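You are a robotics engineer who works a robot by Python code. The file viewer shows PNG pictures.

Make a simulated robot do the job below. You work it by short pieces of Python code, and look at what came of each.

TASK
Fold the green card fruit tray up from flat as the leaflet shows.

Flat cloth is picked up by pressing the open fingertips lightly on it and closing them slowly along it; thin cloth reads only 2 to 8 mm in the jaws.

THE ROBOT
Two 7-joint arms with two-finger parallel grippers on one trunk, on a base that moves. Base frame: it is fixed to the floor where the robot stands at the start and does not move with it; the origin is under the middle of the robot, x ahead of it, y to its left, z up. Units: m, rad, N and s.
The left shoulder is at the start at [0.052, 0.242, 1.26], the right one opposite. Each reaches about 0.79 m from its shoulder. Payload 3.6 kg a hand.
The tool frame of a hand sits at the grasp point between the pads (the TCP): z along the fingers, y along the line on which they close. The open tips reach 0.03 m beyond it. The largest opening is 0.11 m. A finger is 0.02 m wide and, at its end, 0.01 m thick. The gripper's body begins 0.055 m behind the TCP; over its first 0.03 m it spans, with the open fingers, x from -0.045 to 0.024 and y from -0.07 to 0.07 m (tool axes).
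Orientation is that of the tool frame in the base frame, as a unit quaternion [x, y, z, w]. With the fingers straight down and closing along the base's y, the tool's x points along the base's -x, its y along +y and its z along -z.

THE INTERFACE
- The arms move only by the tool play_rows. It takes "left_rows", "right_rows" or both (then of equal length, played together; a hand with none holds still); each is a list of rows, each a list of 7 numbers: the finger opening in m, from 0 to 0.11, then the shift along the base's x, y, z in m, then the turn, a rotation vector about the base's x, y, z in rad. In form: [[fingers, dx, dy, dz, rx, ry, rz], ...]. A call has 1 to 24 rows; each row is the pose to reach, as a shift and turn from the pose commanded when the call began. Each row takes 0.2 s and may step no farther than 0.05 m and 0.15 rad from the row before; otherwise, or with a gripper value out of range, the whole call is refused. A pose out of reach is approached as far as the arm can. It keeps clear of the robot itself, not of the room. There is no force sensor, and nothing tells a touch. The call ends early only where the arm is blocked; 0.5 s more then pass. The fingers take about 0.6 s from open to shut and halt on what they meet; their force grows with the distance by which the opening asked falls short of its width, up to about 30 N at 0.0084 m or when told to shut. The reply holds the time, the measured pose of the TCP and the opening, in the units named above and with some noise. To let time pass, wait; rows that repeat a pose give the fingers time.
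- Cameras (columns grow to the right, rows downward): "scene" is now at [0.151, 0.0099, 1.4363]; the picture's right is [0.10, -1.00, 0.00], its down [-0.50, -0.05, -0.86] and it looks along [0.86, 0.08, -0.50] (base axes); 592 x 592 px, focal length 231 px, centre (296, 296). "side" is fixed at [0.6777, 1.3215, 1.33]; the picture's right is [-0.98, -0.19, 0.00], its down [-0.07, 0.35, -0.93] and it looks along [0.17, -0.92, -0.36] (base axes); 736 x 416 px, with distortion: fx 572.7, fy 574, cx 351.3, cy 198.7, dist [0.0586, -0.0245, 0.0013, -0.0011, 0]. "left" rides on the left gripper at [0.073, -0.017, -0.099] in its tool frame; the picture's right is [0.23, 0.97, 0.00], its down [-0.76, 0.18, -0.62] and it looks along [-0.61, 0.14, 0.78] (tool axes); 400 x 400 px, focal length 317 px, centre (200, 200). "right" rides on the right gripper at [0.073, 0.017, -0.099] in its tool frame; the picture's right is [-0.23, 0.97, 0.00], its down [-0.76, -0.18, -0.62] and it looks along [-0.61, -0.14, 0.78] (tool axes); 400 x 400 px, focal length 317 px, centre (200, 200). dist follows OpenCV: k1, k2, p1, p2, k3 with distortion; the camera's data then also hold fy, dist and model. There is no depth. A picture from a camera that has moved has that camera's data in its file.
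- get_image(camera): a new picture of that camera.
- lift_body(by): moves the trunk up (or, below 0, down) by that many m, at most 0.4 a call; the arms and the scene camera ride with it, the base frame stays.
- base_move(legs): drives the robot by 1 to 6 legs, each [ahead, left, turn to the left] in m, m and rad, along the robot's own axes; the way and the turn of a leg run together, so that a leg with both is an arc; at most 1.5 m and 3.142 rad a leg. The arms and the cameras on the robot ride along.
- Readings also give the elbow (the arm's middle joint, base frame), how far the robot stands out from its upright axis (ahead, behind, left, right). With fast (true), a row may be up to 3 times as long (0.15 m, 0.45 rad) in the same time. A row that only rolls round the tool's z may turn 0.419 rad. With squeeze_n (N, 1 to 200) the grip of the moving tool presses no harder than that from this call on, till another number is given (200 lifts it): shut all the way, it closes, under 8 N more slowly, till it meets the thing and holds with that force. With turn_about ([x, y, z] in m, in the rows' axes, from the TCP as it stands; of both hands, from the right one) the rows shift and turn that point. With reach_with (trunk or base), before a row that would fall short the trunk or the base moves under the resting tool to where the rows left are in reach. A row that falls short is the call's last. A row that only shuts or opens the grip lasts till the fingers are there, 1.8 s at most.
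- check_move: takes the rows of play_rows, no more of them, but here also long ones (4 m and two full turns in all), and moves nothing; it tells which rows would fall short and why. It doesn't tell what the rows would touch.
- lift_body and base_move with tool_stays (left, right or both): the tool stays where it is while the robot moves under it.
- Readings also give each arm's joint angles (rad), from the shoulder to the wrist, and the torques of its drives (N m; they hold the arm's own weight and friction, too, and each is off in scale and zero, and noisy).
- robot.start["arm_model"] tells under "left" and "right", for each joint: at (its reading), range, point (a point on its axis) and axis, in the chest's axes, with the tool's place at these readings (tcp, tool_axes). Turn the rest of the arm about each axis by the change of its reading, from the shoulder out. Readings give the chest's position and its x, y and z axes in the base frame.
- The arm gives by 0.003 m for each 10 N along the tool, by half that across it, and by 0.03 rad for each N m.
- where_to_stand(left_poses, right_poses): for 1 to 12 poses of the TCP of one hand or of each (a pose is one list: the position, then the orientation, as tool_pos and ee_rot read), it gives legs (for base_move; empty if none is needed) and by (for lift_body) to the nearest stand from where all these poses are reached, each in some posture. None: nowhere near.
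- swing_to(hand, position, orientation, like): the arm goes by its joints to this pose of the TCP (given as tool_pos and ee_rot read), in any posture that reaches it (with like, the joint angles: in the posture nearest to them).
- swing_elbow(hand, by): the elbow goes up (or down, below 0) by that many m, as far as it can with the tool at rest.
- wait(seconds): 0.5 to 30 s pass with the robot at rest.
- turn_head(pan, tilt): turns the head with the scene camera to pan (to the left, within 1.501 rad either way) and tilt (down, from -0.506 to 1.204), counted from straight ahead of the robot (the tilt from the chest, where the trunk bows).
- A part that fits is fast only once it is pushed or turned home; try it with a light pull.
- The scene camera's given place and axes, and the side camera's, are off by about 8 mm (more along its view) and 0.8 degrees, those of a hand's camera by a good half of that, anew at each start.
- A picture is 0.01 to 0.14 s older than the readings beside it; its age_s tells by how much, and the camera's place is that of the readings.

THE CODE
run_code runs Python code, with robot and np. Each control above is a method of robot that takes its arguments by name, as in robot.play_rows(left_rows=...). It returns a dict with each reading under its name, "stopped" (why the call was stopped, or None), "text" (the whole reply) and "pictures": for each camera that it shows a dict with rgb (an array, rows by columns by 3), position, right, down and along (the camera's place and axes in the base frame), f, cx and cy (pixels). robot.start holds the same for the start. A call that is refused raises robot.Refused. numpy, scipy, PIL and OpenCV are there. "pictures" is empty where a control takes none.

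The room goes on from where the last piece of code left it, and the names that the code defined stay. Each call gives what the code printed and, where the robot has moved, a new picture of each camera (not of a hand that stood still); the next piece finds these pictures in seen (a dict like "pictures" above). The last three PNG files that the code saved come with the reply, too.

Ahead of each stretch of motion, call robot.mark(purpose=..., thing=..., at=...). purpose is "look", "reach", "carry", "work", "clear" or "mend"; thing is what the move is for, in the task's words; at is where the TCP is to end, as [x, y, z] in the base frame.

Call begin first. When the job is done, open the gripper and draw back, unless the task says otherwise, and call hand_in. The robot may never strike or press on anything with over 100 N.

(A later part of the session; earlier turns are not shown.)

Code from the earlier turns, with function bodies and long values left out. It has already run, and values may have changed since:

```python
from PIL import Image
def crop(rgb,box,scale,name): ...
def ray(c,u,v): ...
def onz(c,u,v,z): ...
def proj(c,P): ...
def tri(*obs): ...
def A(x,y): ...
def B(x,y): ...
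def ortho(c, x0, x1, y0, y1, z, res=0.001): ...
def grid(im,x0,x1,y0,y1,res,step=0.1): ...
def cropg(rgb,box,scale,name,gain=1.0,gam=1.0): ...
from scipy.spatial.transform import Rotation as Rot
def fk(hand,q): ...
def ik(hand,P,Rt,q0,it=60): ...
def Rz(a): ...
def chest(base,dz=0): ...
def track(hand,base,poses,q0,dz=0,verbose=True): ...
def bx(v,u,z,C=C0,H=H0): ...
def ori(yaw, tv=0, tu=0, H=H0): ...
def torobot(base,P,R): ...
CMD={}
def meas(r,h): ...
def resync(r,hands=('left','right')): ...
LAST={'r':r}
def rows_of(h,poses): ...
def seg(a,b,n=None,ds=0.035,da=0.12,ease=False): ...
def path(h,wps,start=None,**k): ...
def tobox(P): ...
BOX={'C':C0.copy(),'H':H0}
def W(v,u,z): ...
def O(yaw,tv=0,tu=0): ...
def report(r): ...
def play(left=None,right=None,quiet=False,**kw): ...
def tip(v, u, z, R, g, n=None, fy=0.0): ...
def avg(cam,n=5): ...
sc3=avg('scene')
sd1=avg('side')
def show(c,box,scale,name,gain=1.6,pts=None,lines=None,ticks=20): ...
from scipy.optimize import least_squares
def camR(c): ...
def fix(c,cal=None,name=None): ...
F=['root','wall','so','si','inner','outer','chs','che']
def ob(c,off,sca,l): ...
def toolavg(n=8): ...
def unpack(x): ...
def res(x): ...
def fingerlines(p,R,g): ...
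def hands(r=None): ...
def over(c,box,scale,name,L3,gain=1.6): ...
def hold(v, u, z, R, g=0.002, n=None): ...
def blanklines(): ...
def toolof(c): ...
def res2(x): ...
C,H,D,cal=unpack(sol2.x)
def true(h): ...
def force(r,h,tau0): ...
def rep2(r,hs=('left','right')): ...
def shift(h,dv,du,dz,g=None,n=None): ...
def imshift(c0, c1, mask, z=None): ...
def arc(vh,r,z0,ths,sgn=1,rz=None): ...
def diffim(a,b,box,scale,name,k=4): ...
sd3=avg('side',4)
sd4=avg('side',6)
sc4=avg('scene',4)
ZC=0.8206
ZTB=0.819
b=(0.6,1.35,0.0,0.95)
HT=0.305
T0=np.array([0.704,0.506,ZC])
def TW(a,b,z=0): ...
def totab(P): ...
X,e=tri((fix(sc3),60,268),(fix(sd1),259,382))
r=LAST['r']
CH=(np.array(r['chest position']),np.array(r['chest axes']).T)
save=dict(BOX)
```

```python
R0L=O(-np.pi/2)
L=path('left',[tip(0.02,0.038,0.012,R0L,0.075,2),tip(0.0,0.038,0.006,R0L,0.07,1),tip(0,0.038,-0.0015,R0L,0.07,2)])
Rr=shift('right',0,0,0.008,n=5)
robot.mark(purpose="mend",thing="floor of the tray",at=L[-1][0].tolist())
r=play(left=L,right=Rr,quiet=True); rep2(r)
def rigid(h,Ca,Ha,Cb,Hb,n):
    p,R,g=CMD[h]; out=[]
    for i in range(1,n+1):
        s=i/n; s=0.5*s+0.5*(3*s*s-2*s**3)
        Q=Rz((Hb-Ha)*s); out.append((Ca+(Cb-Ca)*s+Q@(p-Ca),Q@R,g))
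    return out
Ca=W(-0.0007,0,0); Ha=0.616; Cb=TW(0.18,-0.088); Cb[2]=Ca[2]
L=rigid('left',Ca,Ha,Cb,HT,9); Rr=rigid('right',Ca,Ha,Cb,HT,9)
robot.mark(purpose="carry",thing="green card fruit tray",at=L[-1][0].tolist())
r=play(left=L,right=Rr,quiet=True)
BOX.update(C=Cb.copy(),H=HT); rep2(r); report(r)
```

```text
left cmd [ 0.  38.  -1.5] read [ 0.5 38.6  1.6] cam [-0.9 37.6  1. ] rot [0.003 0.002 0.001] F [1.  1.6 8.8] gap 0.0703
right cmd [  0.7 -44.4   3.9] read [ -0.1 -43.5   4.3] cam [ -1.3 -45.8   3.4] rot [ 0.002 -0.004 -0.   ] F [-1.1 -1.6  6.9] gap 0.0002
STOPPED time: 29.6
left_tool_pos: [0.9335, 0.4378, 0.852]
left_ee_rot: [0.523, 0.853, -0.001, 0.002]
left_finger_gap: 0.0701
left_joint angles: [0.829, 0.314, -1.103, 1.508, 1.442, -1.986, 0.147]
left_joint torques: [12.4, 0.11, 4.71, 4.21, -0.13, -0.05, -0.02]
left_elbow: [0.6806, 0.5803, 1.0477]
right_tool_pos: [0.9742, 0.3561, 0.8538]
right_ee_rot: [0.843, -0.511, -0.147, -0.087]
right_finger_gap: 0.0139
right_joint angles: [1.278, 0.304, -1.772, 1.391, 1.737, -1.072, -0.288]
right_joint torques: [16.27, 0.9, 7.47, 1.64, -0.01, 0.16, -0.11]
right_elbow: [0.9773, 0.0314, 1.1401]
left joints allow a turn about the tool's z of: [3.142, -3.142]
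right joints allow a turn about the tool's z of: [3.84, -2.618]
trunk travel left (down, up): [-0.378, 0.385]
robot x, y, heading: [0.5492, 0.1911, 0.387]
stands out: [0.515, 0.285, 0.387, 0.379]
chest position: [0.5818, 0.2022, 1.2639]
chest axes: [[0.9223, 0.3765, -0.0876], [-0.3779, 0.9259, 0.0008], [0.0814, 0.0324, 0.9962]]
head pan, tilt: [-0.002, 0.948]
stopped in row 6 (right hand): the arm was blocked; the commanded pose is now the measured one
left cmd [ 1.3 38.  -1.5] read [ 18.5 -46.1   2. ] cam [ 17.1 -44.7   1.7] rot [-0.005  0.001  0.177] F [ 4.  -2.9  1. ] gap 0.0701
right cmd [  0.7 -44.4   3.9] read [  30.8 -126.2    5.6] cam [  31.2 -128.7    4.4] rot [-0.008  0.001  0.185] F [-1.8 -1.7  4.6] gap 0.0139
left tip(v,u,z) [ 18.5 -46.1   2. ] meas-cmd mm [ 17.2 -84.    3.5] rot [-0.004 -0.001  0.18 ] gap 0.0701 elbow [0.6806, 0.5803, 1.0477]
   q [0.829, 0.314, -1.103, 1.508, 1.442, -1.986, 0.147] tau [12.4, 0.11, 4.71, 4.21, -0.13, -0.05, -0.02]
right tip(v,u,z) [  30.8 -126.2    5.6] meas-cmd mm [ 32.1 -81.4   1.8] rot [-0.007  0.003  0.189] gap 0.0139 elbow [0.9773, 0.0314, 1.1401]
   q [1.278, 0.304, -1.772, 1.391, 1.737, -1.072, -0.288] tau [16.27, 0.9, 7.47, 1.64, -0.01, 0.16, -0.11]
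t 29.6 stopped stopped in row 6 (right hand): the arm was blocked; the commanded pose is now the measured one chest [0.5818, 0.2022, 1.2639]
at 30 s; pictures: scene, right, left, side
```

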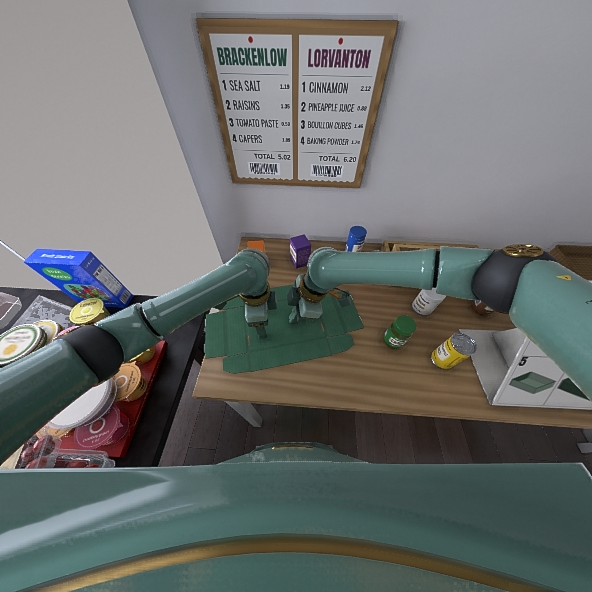

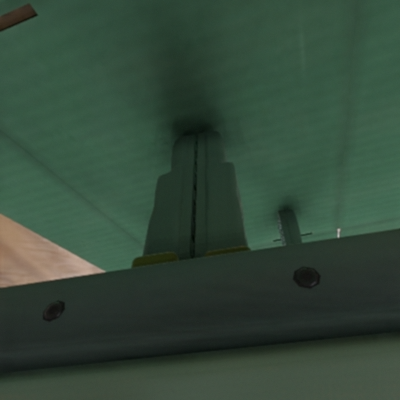

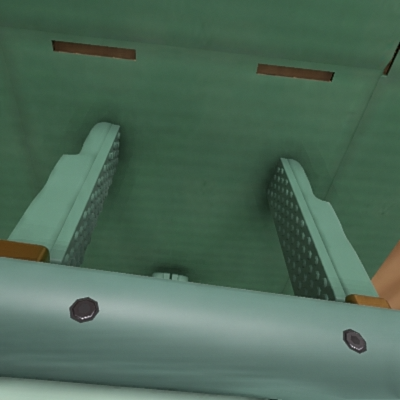

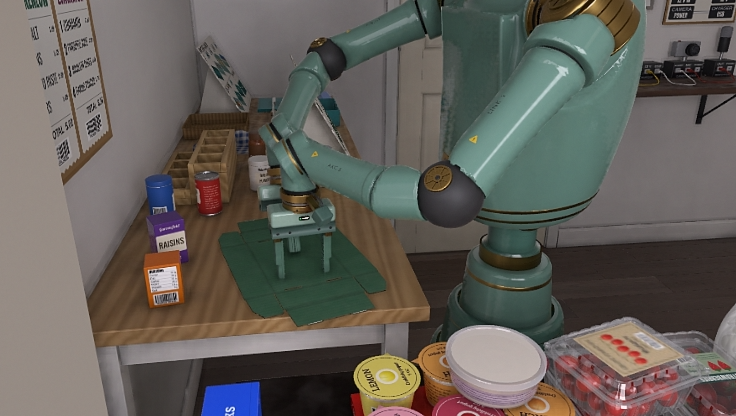

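```python
resync(r)
l8=avg('left',2); r5=avg('right',2); sd5=avg('side',3); sc5=avg('scene',3)
Dd=dict(zip(F,D))
def fitbox(obs,verbose=True):
    def rs(x):
        out=[]
        for c,P,u,v in obs: out+=list(proj(fix(c),np.r_[x[:2],ZC]+Rz(x[2])@np.array(P))[0]-[u,v])
        return out
    s=least_squares(rs,np.r_[BOX['C'][:2],BOX['H']],x_scale=0.01)
    if verbose: print('box',s.x,totab(np.r_[s.x[:2],ZC]),np.round(s.fun,1))
    return s.x
def ft(n,sv,su): return (sv*Dd[n][0],su*Dd[n][1],0)
x=fitbox([(l8,ft('so',-1,1),53,45),(l8,ft('si',-1,1),136,54),(l8,ft('si',1,1),257,68.5),(l8,ft('so',1,1),334,76),(l8,ft('root',1,1),386,73)])
BOX.update(C=np.r_[x[:2],ZC],H=x[2])
over(sd5,(205,198,405,340),7,'a.png',blanklines(),1.8)
over(sc5,(190,240,390,390),7,'b.png',blanklines(),1.6)
rep2(r)
```

```text
box [0.9603 0.3873 0.5873] [ 0.2088 -0.1902  0.    ] [-1.5  0.4 -1.4  0.4  0.8 -0.8  0.4  0.   1.8  1.4]
left cmd [ 5.7 56.7  1.4] read [ 5.7 56.7  1.4] cam [ 4.7 58.8  1.1] rot [-0.001  0.003 -0.004] F [ 3.  -3.9  1. ] gap 0.0701
right cmd [ -4.7 -23.6   4.9] read [ -4.7 -23.6   4.9] cam [ -4.8 -26.3   3.7] rot [-0.001 -0.002 -0.004] F [-2.2 -1.2  4.6] gap 0.0139
at 30 s; pictures: a.png, b.png
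```

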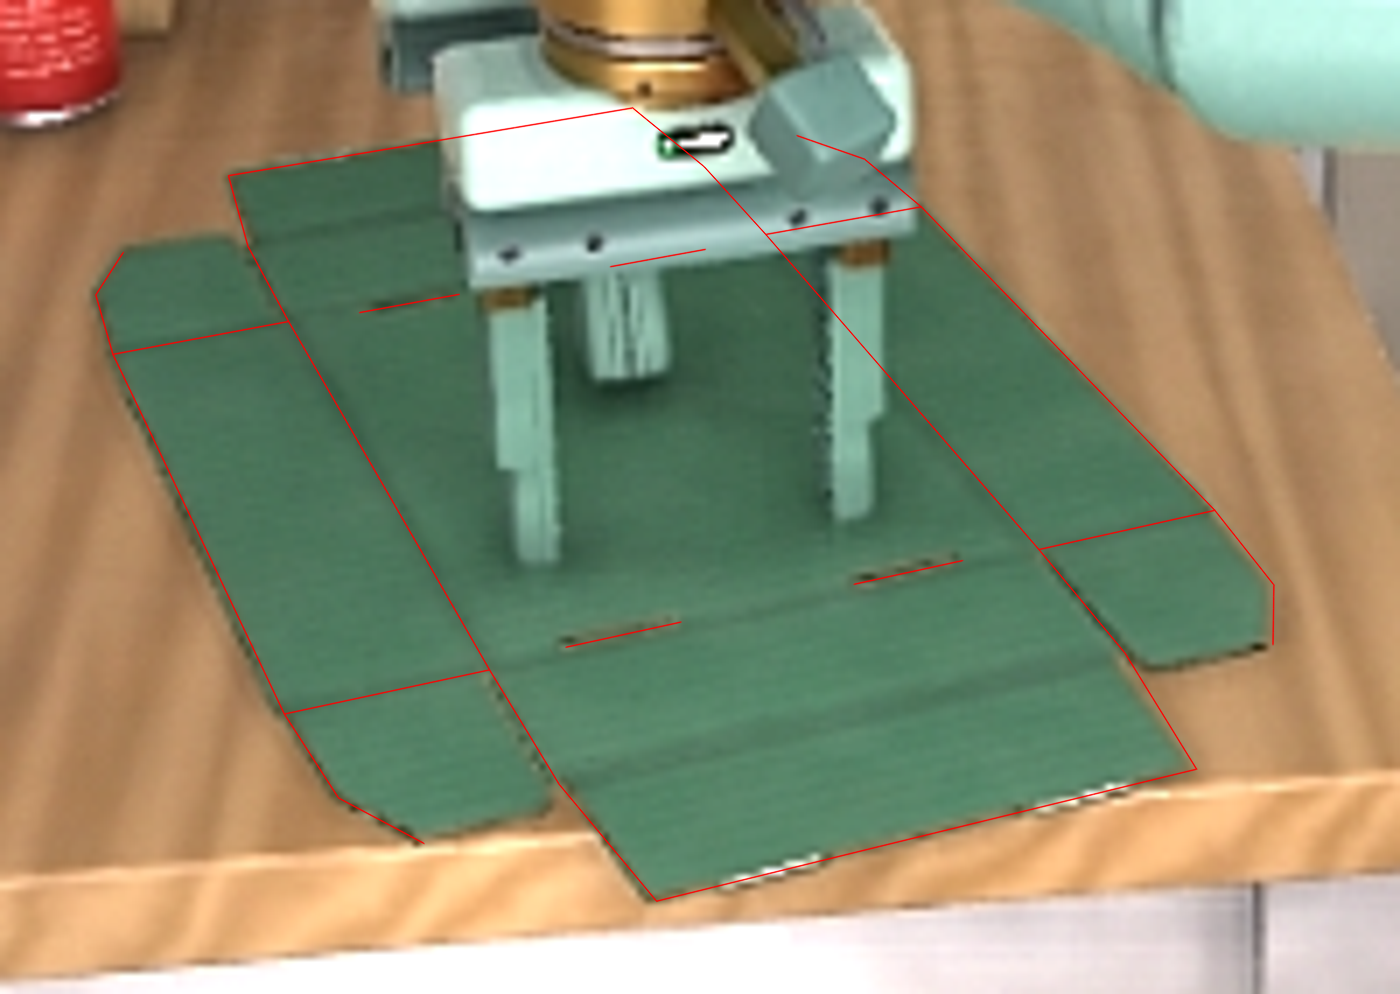

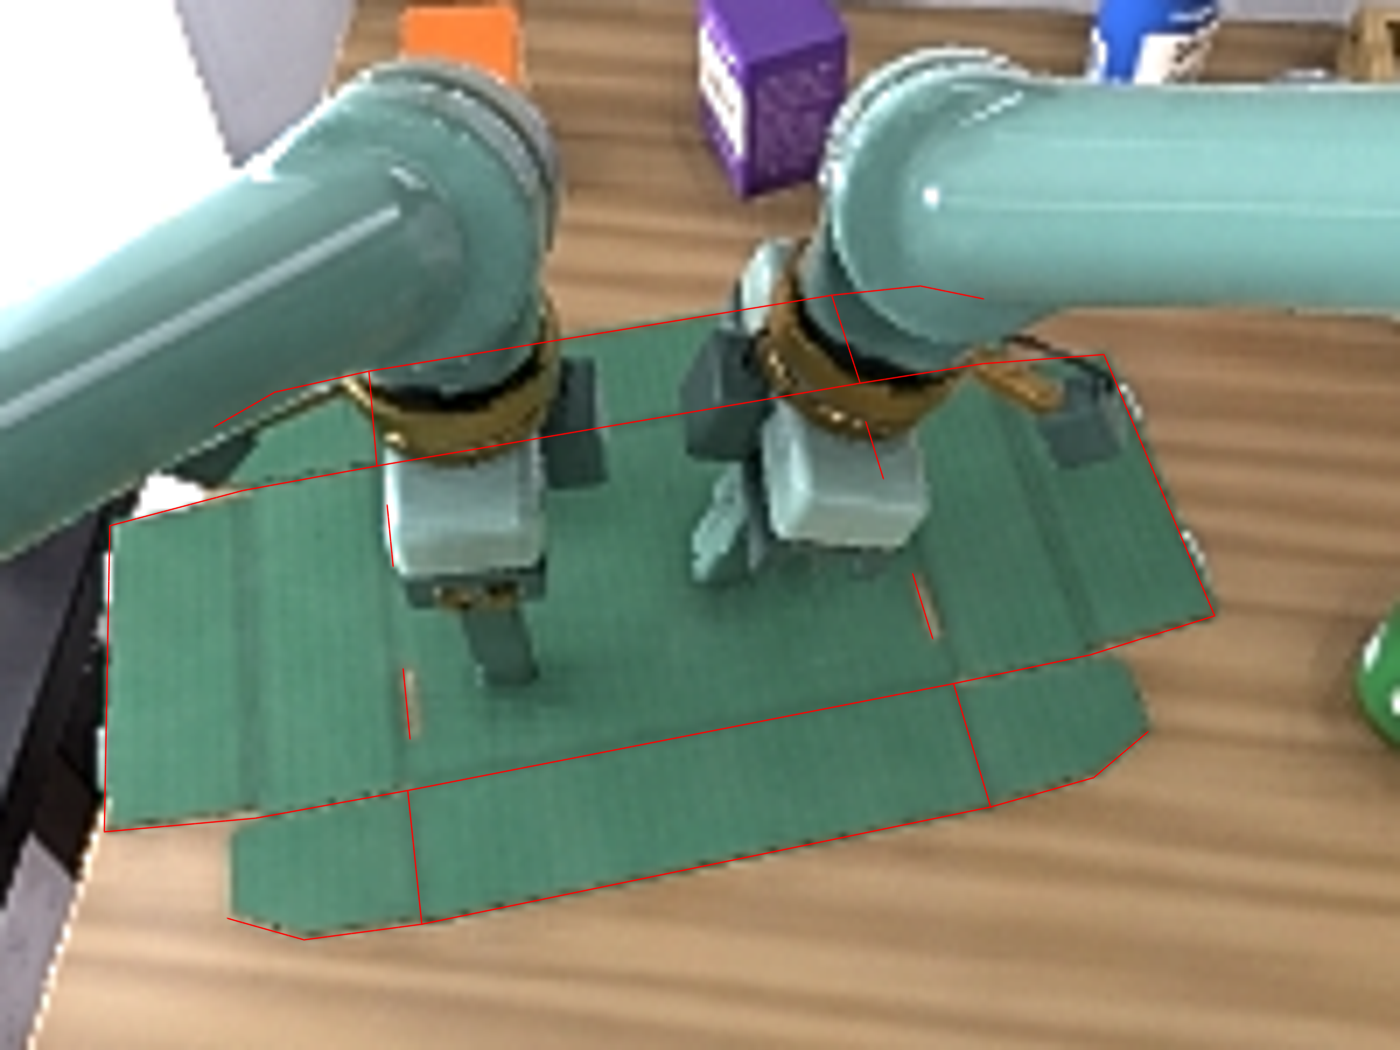

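```python
save=dict(BOX)
BOX.update(C=TW(0.128,-0.115),H=save['H'])
for nm,w in [('far',tip(0.13,0.102,-0.008,O(-np.pi/2,0,0.35),.11,None,.055)),('near20',tip(-0.13,0.102,-0.008,O(-np.pi/2,0,-0.35),.11,None,-.055)),('near12',tip(-0.13,0.102,-0.008,O(-np.pi/2,0,-0.2),.11,None,-.055)),('flap',tip(0,0.22,-0.008,O(0,-0.35),.11,None,.055)),('ear',tip(-0.10,0.15,0.015,O(-np.pi/2),.0))]:
    up=(w[0]+[0,0,0.05],w[1],w[2])
    print(nm,np.round(w[0],3),robot.check_move(left_rows=rows_of('left',[up,w]))['text'])
    track('left',CH,[w[:2]],r['left_joint angles'])
for nm,w in [('hold',hold(0,-0.02,0,O(np.pi/2,0.35))),('flap',tip(0,-0.22,0.008,O(0,0.35),.11,None,-.055)),('ear',tip(-0.10,-0.15,0.015,O(np.pi/2),.0))]:
    track('right',CH,[w[:2]],r['right_joint angles'])
BOX.update(save)
```

```text
far [0.878 0.569 0.86 ] every row is in reach
left [ 0.87  0.54 -1.    1.31  1.93 -2.16 -0.01] err 0.0000 elbow [0.65 0.64 1.08]
near20 [0.73  0.471 0.86 ] every row is in reach
left [ 0.41  0.85 -1.25  2.37  0.84 -1.96  0.61] err 0.0000 elbow [0.5  0.66 1.05]
near12 [0.736 0.474 0.853] every row is in reach
left [ 0.45  0.84 -1.18  2.3   1.06 -1.93  0.53] err 0.0000 elbow [0.51 0.67 1.05]
flap [0.762 0.583 0.86 ] every row is in reach
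left [ 0.23  1.07 -0.63  2.    1.54 -1.35  1.19] err 0.0000 elbow [0.45 0.7  1.1 ]
ear [0.694 0.504 0.866] every row is in reach
left [ 0.42  1.02 -1.08  2.34  1.31 -1.84  0.39] err 0.0000 elbow [0.48 0.69 1.09]
right [ 1.25  0.11 -1.82  1.43  1.62 -1.07 -0.11] err 0.0001 elbow [0.96 0.09 1.13]
right [ 1.39  0.51 -1.9   1.67  1.76 -1.    1.22] err 0.0002 elbow [ 0.99 -0.03  1.18]
right [ 1.42  0.33 -2.05  1.97  1.51 -1.38  0.42] err 0.0000 elbow [0.99 0.03 1.18]
at 30 s; pictures: scene, side
```

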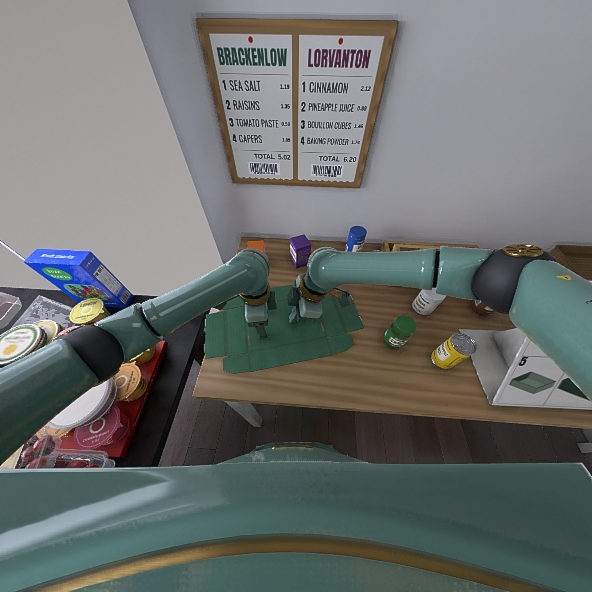

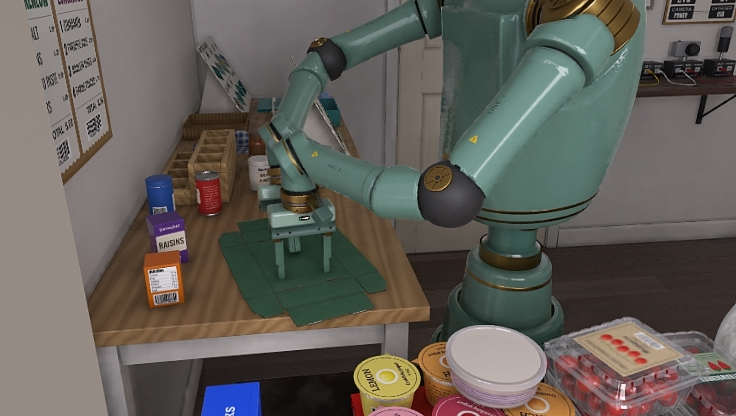

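```python
CMD['left'][2]=0.07; CMD['right'][2]=0.0
d=Rz(-BOX['H'])@(TW(0.128,-0.115)-BOX['C']); d[2]=0; print(d)
f=0.55
pl,Rl,_=CMD['left']; pr,Rr_,_=CMD['right']; dw=Rz(BOX['H'])@d*f
L=path('left',[(pl+[0,0,-0.003],Rl,0.07,1),(pl+dw+[0,0,-0.003],Rl,0.07,6)])
Rr=path('right',[(pr+[0,0,0.005],Rr_,0.0,1),(pr+dw+[0,0,0.005],Rr_,0.0,6)])
robot.mark(purpose="carry",thing="green card fruit tray",at=L[-1][0].tolist())
r=play(left=L,right=Rr,quiet=True); rep2(r)
```

```text
[-0.0567  0.0947  0.    ]
left cmd [-25.5 108.8  -1.6] read [-26.  106.9   1.9] cam [-27.1 108.5   0.9] rot [-0.003  0.002 -0.002] F [ 4.7 -7.5  5.4] gap 0.0703
right cmd [-35.9  28.5   9.9] read [-36.5  27.8  11. ] cam [-35.5  27.4   8.3] rot [-0.001 -0.002 -0.003] F [-1.7 -4.2  3.8] gap 0.0
at 32 s; pictures: scene, right, left, side
```

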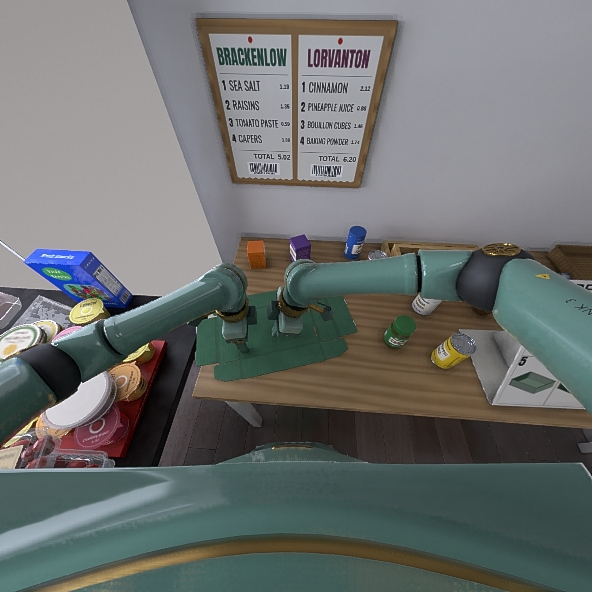

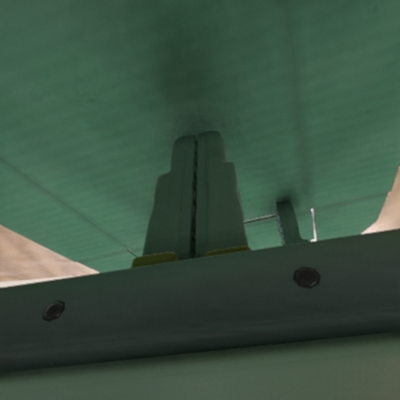

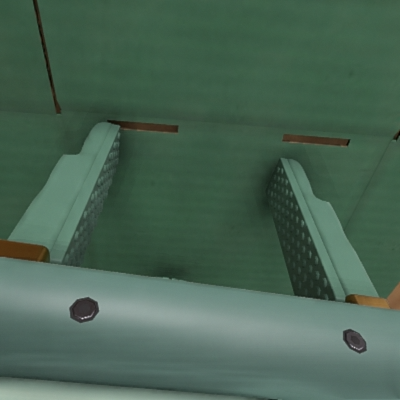

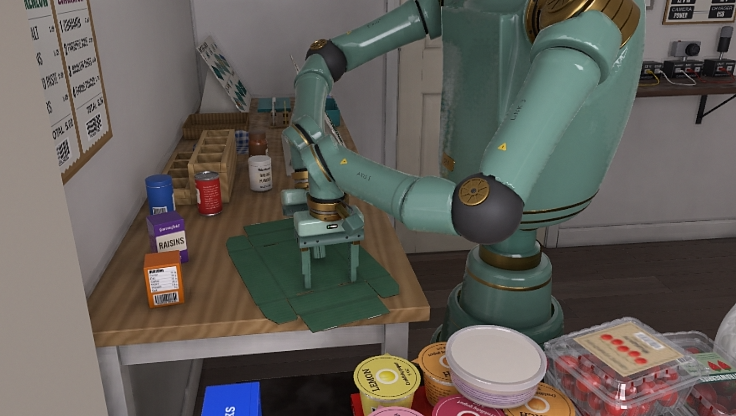

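```python
l9=avg('left',2); sd6=avg('side',3); sc6=avg('scene',3)
x=fitbox([(l9,ft('root',-1,1),59,113),(l9,ft('si',-1,1),178,129),(l9,ft('si',1,1),283,137.5),(l9,ft('so',1,1),349,142.5),(l9,ft('root',1,1),396,139)])
BOX.update(C=np.r_[x[:2],ZC],H=x[2])
over(sd6,(205,198,425,350),6,'a.png',blanklines(),1.8)
over(sc6,(180,240,420,400),6,'b.png',blanklines(),1.6)
rep2(r)
for nm,P in dict(green=(1.02,0.077),white=(1.158,0.017),red=(1.221,0.186)).items(): print(nm,tobox(np.r_[P,ZC]))
```

```text
box [0.9372 0.3989 0.6063] [ 0.1903 -0.1722  0.    ] [-2.6  0.7 -0.7 -0.   0.6 -0.2  1.4 -0.   1.4  1.6]
left cmd [-11.1  86.6  -1.6] read [-11.6  84.7   1.9] cam [-12.7  86.3   0.9] rot [-0.003  0.002 -0.002] F [ 4.6 -7.6  5.4] gap 0.0703
right cmd [-23.1   6.4   9.9] read [-23.7   5.8  11. ] cam [-22.6   5.3   8.3] rot [-0.001 -0.002 -0.003] F [-1.7 -4.2  3.8] gap 0.0
green [-0.1154 -0.3117  0.    ]
white [-0.0362 -0.4397  0.    ]
red [ 0.1119 -0.3367  0.    ]
at 32 s; pictures: a.png, b.png
```

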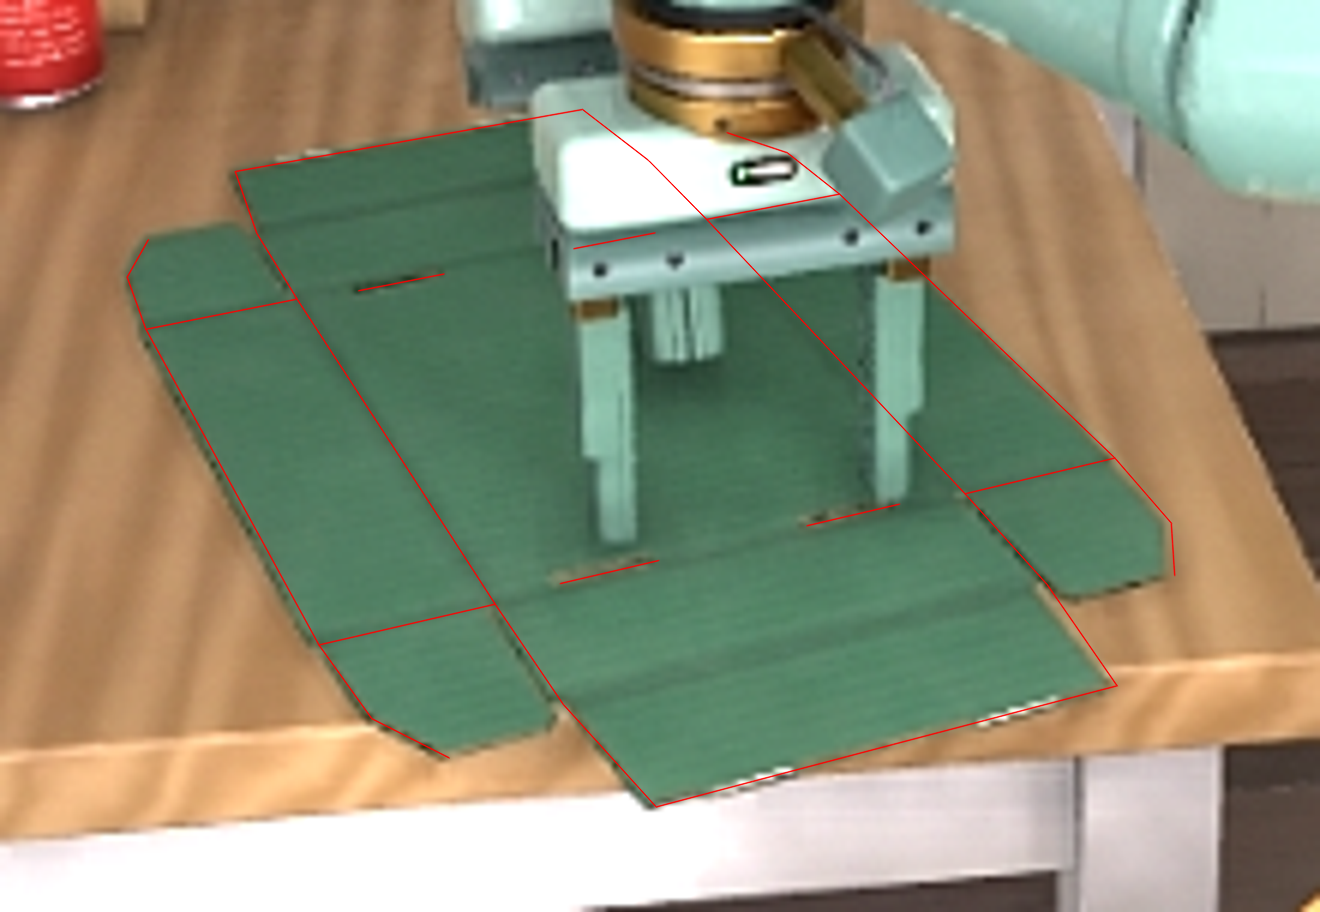

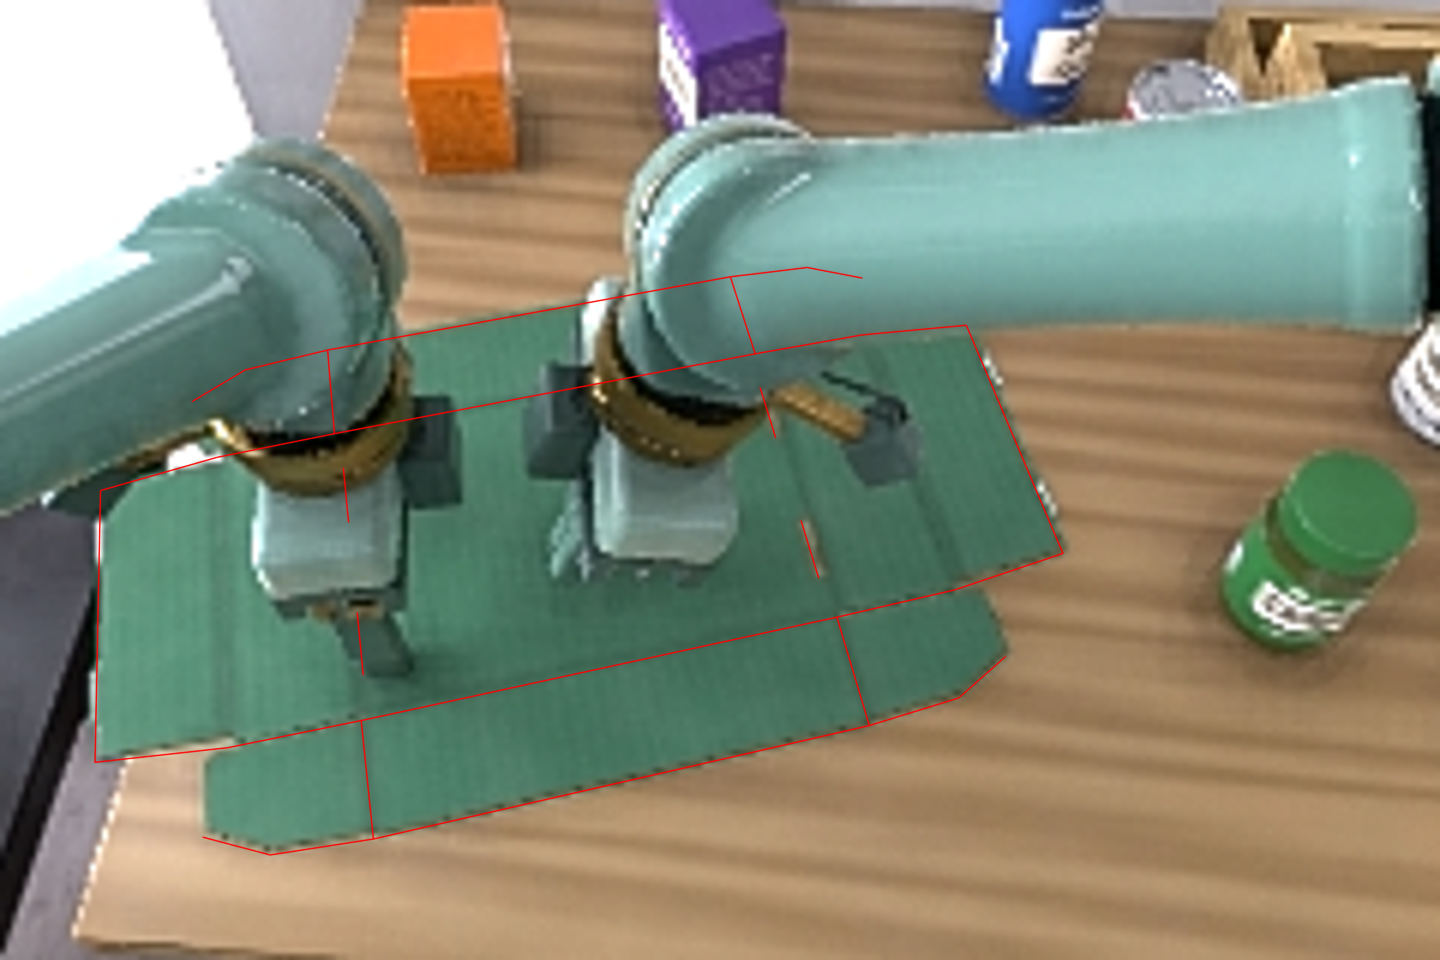

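```python
Ca=BOX['C'].copy(); Ha=BOX['H']; Cb=TW(0.176,-0.091); Hb=HT
RP=O(np.pi/2,-0.03)
Rr=path('right',[tip(-0.02,-0.03,0.022,O(np.pi/2,0.30),0.02,2),tip(0,-0.20,0.022,O(np.pi/2,0.0),0.10,5),tip(0,-0.229,0.010,RP,0.10,1),tip(0,-0.229,-0.002,RP,0.10,2)])
up=(CMD['left'][0]+[0,0,0.02],CMD['left'][1],0.075,1)
BOX.update(C=Cb.copy(),H=Hb)
RLf=O(-np.pi/2,0,0.35)
L=path('left',[up,tip(0.137,0.106,0.022,RLf,0.10,8,0.05)])
BOX.update(C=Ca.copy(),H=Ha)
print(robot.check_move(left_rows=rows_of('left',L+[L[-1]]),right_rows=rows_of('right',Rr))['text'][:400])
robot.mark(purpose="reach",thing="right end of the tray",at=Rr[-1][0].tolist())
r=play(left=L,right=Rr,quiet=True); rep2(r); report(r)
```

```text
every row is in reach
left cmd [127.8 156.3  39.1] read [125.2 155.4  40.9] cam [124.5 157.3  39.9] rot [ 0.001  0.001 -0.008] F [-1.1 -4.7 -2.7] gap 0.1003
right cmd [  -0. -229.   -2.] read [  -0.6 -231.1    0.3] cam [  -1.1 -232.2   -1.7] rot [ 0.    -0.004 -0.001] F [-3.5  0.   7.7] gap 0.0998
left tip(v,u,z) [125.2 155.4  40.9] meas-cmd mm [-2.7 -1.   1.8] rot [ 0.002 -0.002 -0.006] gap 0.1003 elbow [0.7406, 0.5959, 1.1236]
   q [1.127, 0.269, -1.005, 0.75, 1.836, -2.239, -0.478] tau [17.19, 1.38, 3.52, 3.27, 0.05, -0.22, 0.08]
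right tip(v,u,z) [  -0.6 -231.1    0.3] meas-cmd mm [-0.5 -2.2  2.3] rot [ 0.  0. -0.] gap 0.0998 elbow [0.9945, -0.0297, 1.1773]
   q [1.393, 0.515, -1.897, 1.438, 1.724, -1.314, -0.403] tau [15.4, 0.71, 7.13, 1.29, 0.01, 0.24, -0.05]
t 34.7 stopped None chest [0.5821, 0.2036, 1.2635]
at 35 s; pictures: scene, right, left, side
```

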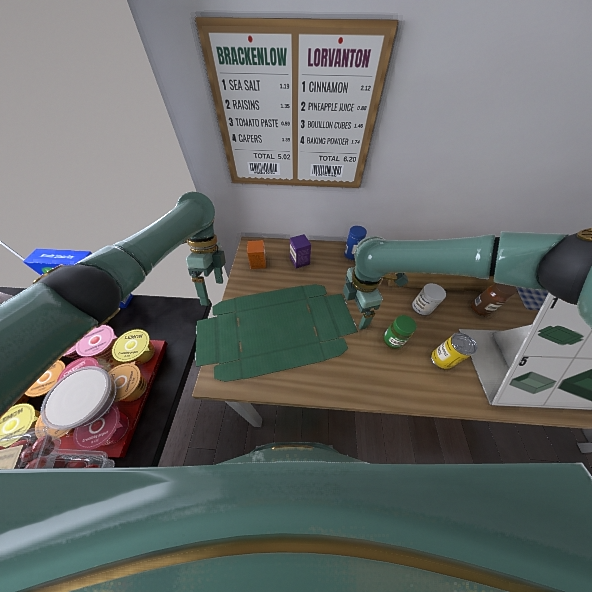

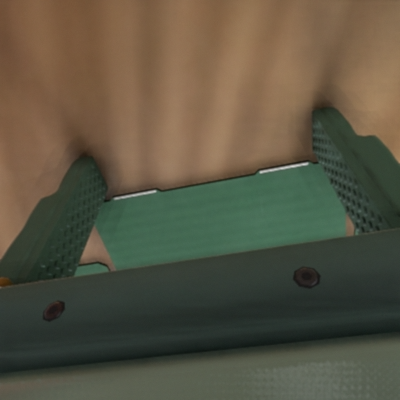

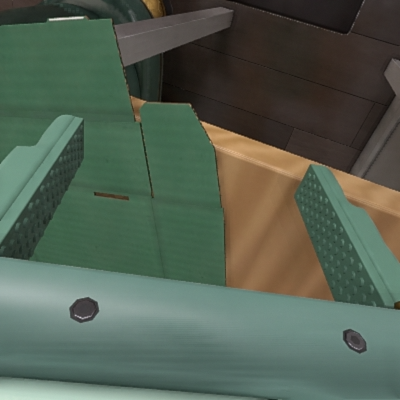

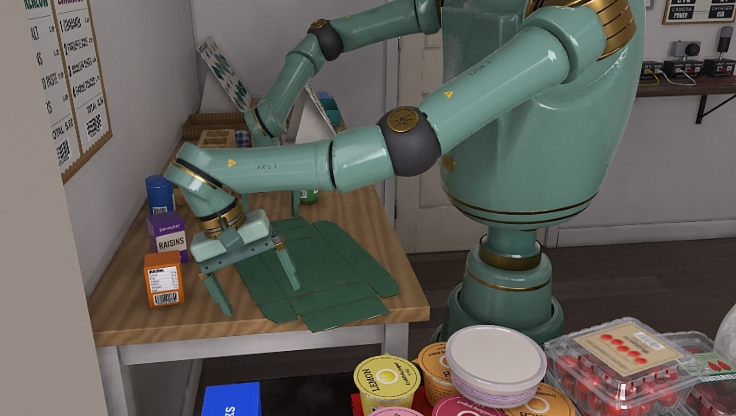

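```python
p,R,g=CMD['right']; p1=p+Rz(Ha)@np.array([0,0.009,0])
# constant-twist (arc) motion of the blank
dH=Hb-Ha; Q=Rz(dH)[:2,:2]; ICR=np.r_[np.linalg.solve(np.eye(2)-Q,Cb[:2]-Q@Ca[:2]),0]
def onarc(s): Qs=Rz(dH*s); return (ICR+Qs@(p1-ICR),Qs@R,g)
Rr=[(p1,R,g)]+[onarc(s) for s in np.linspace(0,0.7,8)[1:]]
robot.mark(purpose="carry",thing="green card fruit tray",at=onarc(1)[0].tolist())
r=play(right=Rr,quiet=True)
BOX.update(C=ICR+Rz(dH*0.7)@(Ca-ICR),H=Ha+0.7*dH); rep2(r)
sc7=avg('scene',2); over(sc7,(160,240,400,400),6,'b.png',blanklines(),1.4)
```

```text
left cmd [ 99.8 122.2  39.1] read [ 97.2 120.9  41.1] cam [ 96.3 122.7  40.1] rot [ 0.002  0.002 -0.006] F [-0.7 -4.6 -2.7] gap 0.1003
right cmd [  -0. -220.   -2.] read [   0.  -222.8   -0.3] cam [   1.3 -223.7   -0.9] rot [-0.008 -0.002 -0.002] F [-2.3 -3.9 12.8] gap 0.0997
at 37 s; pictures: scene, right, side, b.png
```

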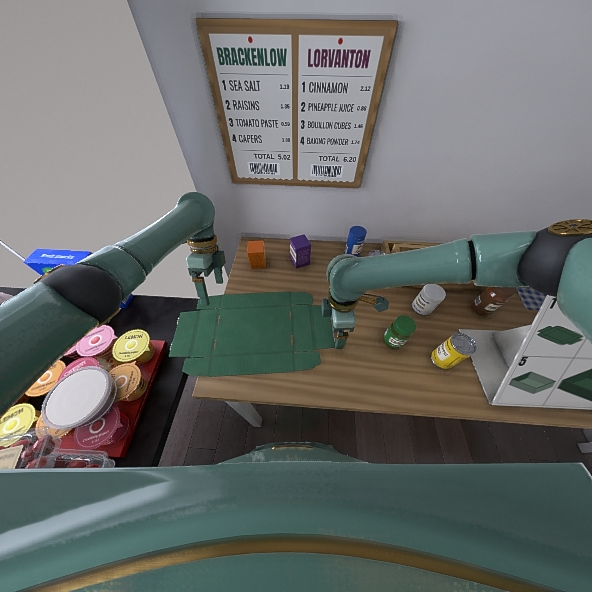

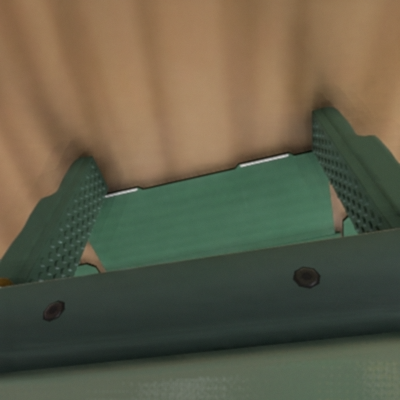

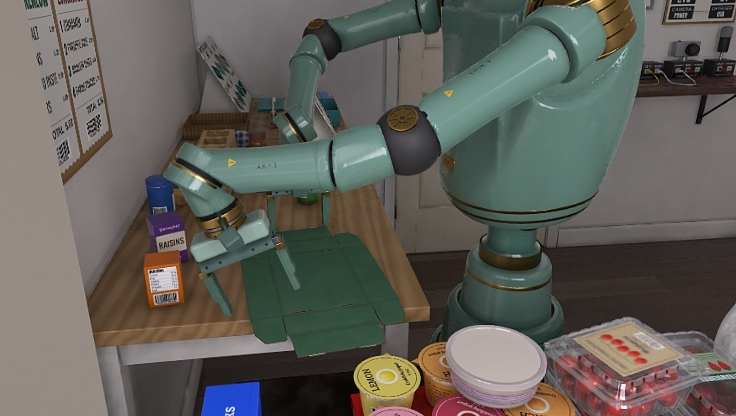

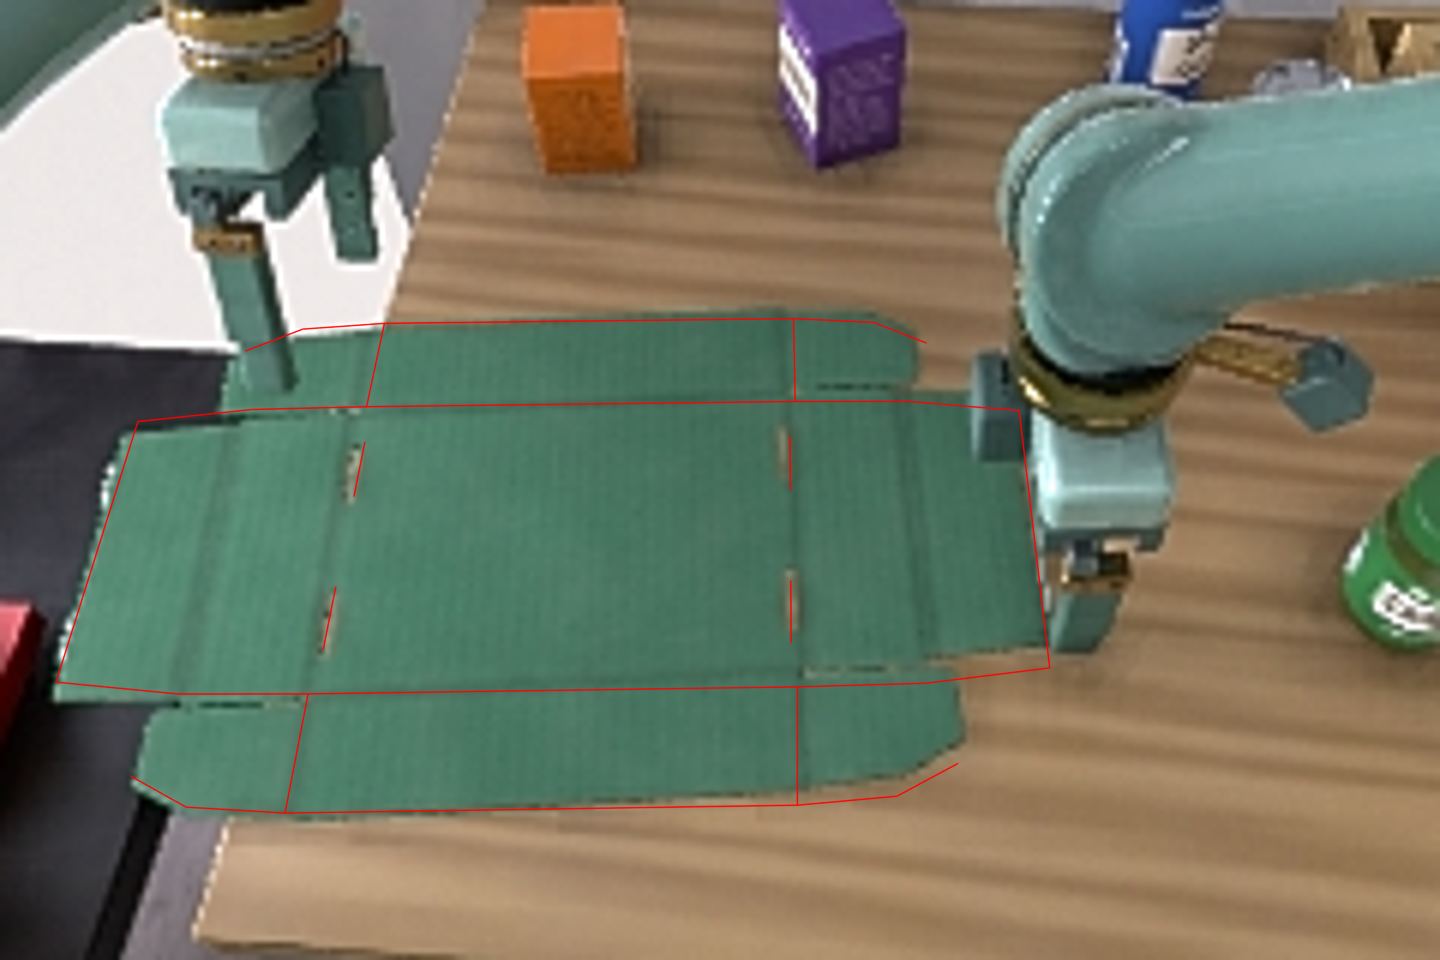

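```python
def px(c,off,sca,l): return [(c,ft(n,sv,su),off[0]+x/sca,off[1]+y/sca) for n,sv,su,x,y in l]
x=fitbox(px(sc7,(160,240),6,[('so',1,1,356,445),('si',1,1,349,498),('si',-1,1,331,592),('so',-1,1,323,655),('so',1,-1,782,425),('si',1,-1,785,478),('si',-1,-1,791,568),('so',-1,-1,794,630),('inner',-1,1,53,701),('inner',1,1,123,434)]))
BOX.update(C=np.r_[x[:2],ZC],H=x[2]); rep2(r)
for n,sv,su in [('wall',1,1),('wall',-1,1),('inner',-1,1),('inner',1,1)]: print(n,sv,totab(W(*ft(n,sv,su))))
print(Rot.from_matrix(CMD['right'][1]@O(np.pi/2).T).as_rotvec())
l10=avg('left',2); over(l10,(0,0,400,300),3,'a.png',blanklines()+[[TW(0,0,-0.0016),TW(0.5,0,-0.0016)]],1.4)
```

```text
box [0.9094 0.4509 0.4394] [ 0.1793 -0.1142  0.    ] [-0.   0.2 -0.3  0.5  0.4 -0.   0.1 -0.  -0.1  0.  -0.1  0.1 -0.3 -0.1 -0.3 -0.2  0.2 -0.4  0.3  0.1]
left cmd [103.2 116.4  39.1] read [100.7 115.2  41.1] cam [ 99.8 117.   40.1] rot [ 0.002  0.002 -0.006] F [-0.9 -4.5 -2.7] gap 0.1003
right cmd [ -11.5 -221.1   -2. ] read [ -11.6 -223.9   -0.3] cam [ -10.4 -224.9   -0.9] rot [-0.008 -0.001 -0.002] F [-2.5 -3.8 12.8] gap 0.0997
wall 1 [0.2861 0.0042 0.    ]
wall -1 [ 0.045  -0.0284  0.    ]
inner -1 [0.0865 0.0867 0.    ]
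inner 1 [0.2155 0.1041 0.    ]
[-0.0274 -0.0122 -0.044 ]
at 37 s; pictures: a.png
```

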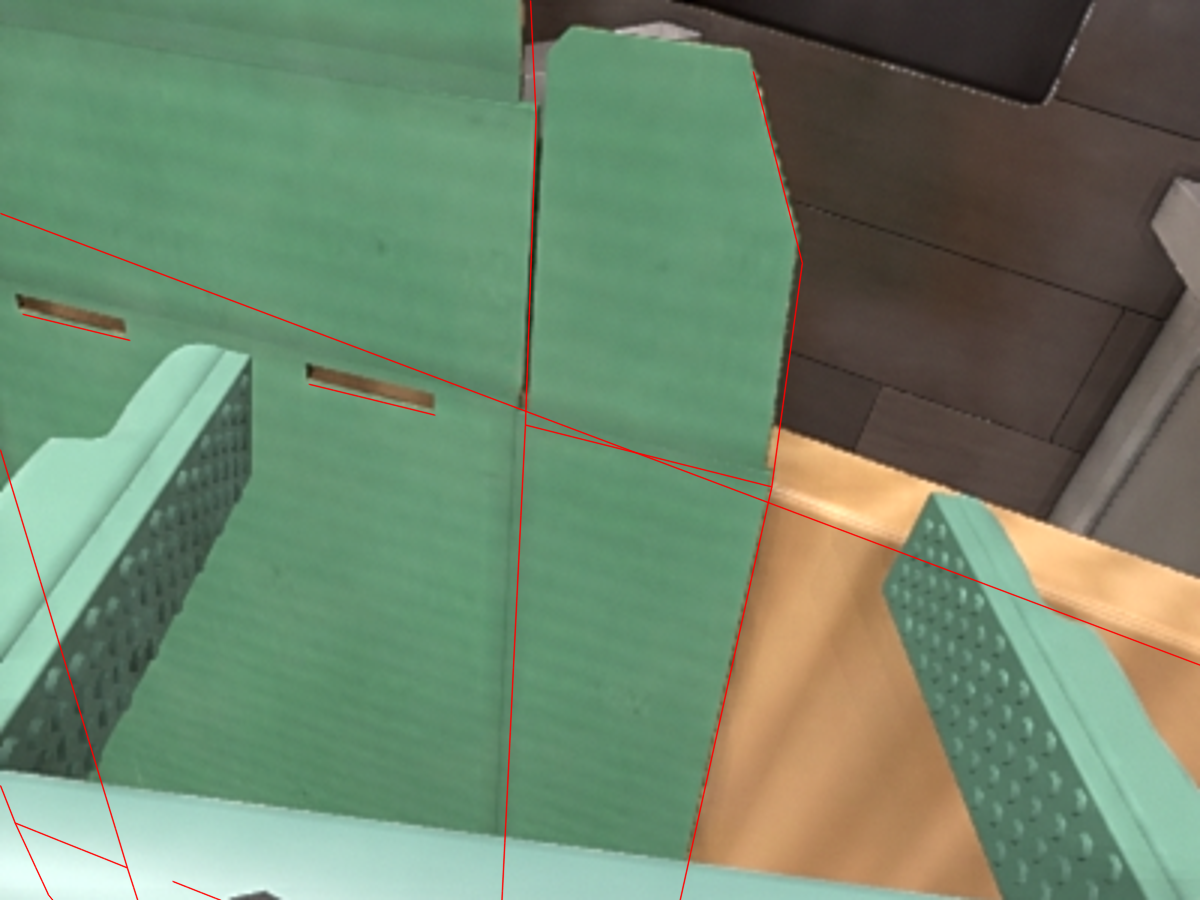

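```python
Ca=BOX['C'].copy(); Ha=BOX['H']; Cb=TW(0.180,-0.089); Hb=HT
p,R,g=CMD['right']; p1=p+Rz(Ha)@np.array([0.011,-0.001,0.0005])
Q=Rz(Hb-Ha); pe=Cb+Q@(p1-Ca)+Rz(Hb)@np.array([-0.002,0.0,0]); Re=ori(np.pi/2,-0.03,0,HT-0.01)
Rr=path('right',[(p1,R,g,1),(pe,Re,g,5)])
robot.mark(purpose="carry",thing="green card fruit tray",at=pe.tolist())
r=play(right=Rr,quiet=True)
BOX.update(C=Cb.copy(),H=Hb); rep2(r)
sc7=avg('scene',2); over(sc7,(160,240,400,400),6,'b.png',blanklines(),1.4)
l10=avg('left',2); over(l10,(0,0,400,300),3,'a.png',blanklines()+[[TW(0,0,-0.0016),TW(0.5,0,-0.0016)]],1.4)
```

```text
left cmd [ 86.  104.   39.1] read [ 83.7 102.4  41.3] cam [ 82.4 104.1  40.2] rot [ 0.002  0.002 -0.006] F [-0.7 -3.9 -2. ] gap 0.1003
right cmd [  -2.5 -222.1   -1.5] read [  -2.4 -224.    -0.8] cam [  -3.3 -225.7   -2.1] rot [-0.007 -0.003 -0.004] F [-1.  -6.5 15.5] gap 0.0997
at 38 s; pictures: scene, right, side, b.png, a.png
```

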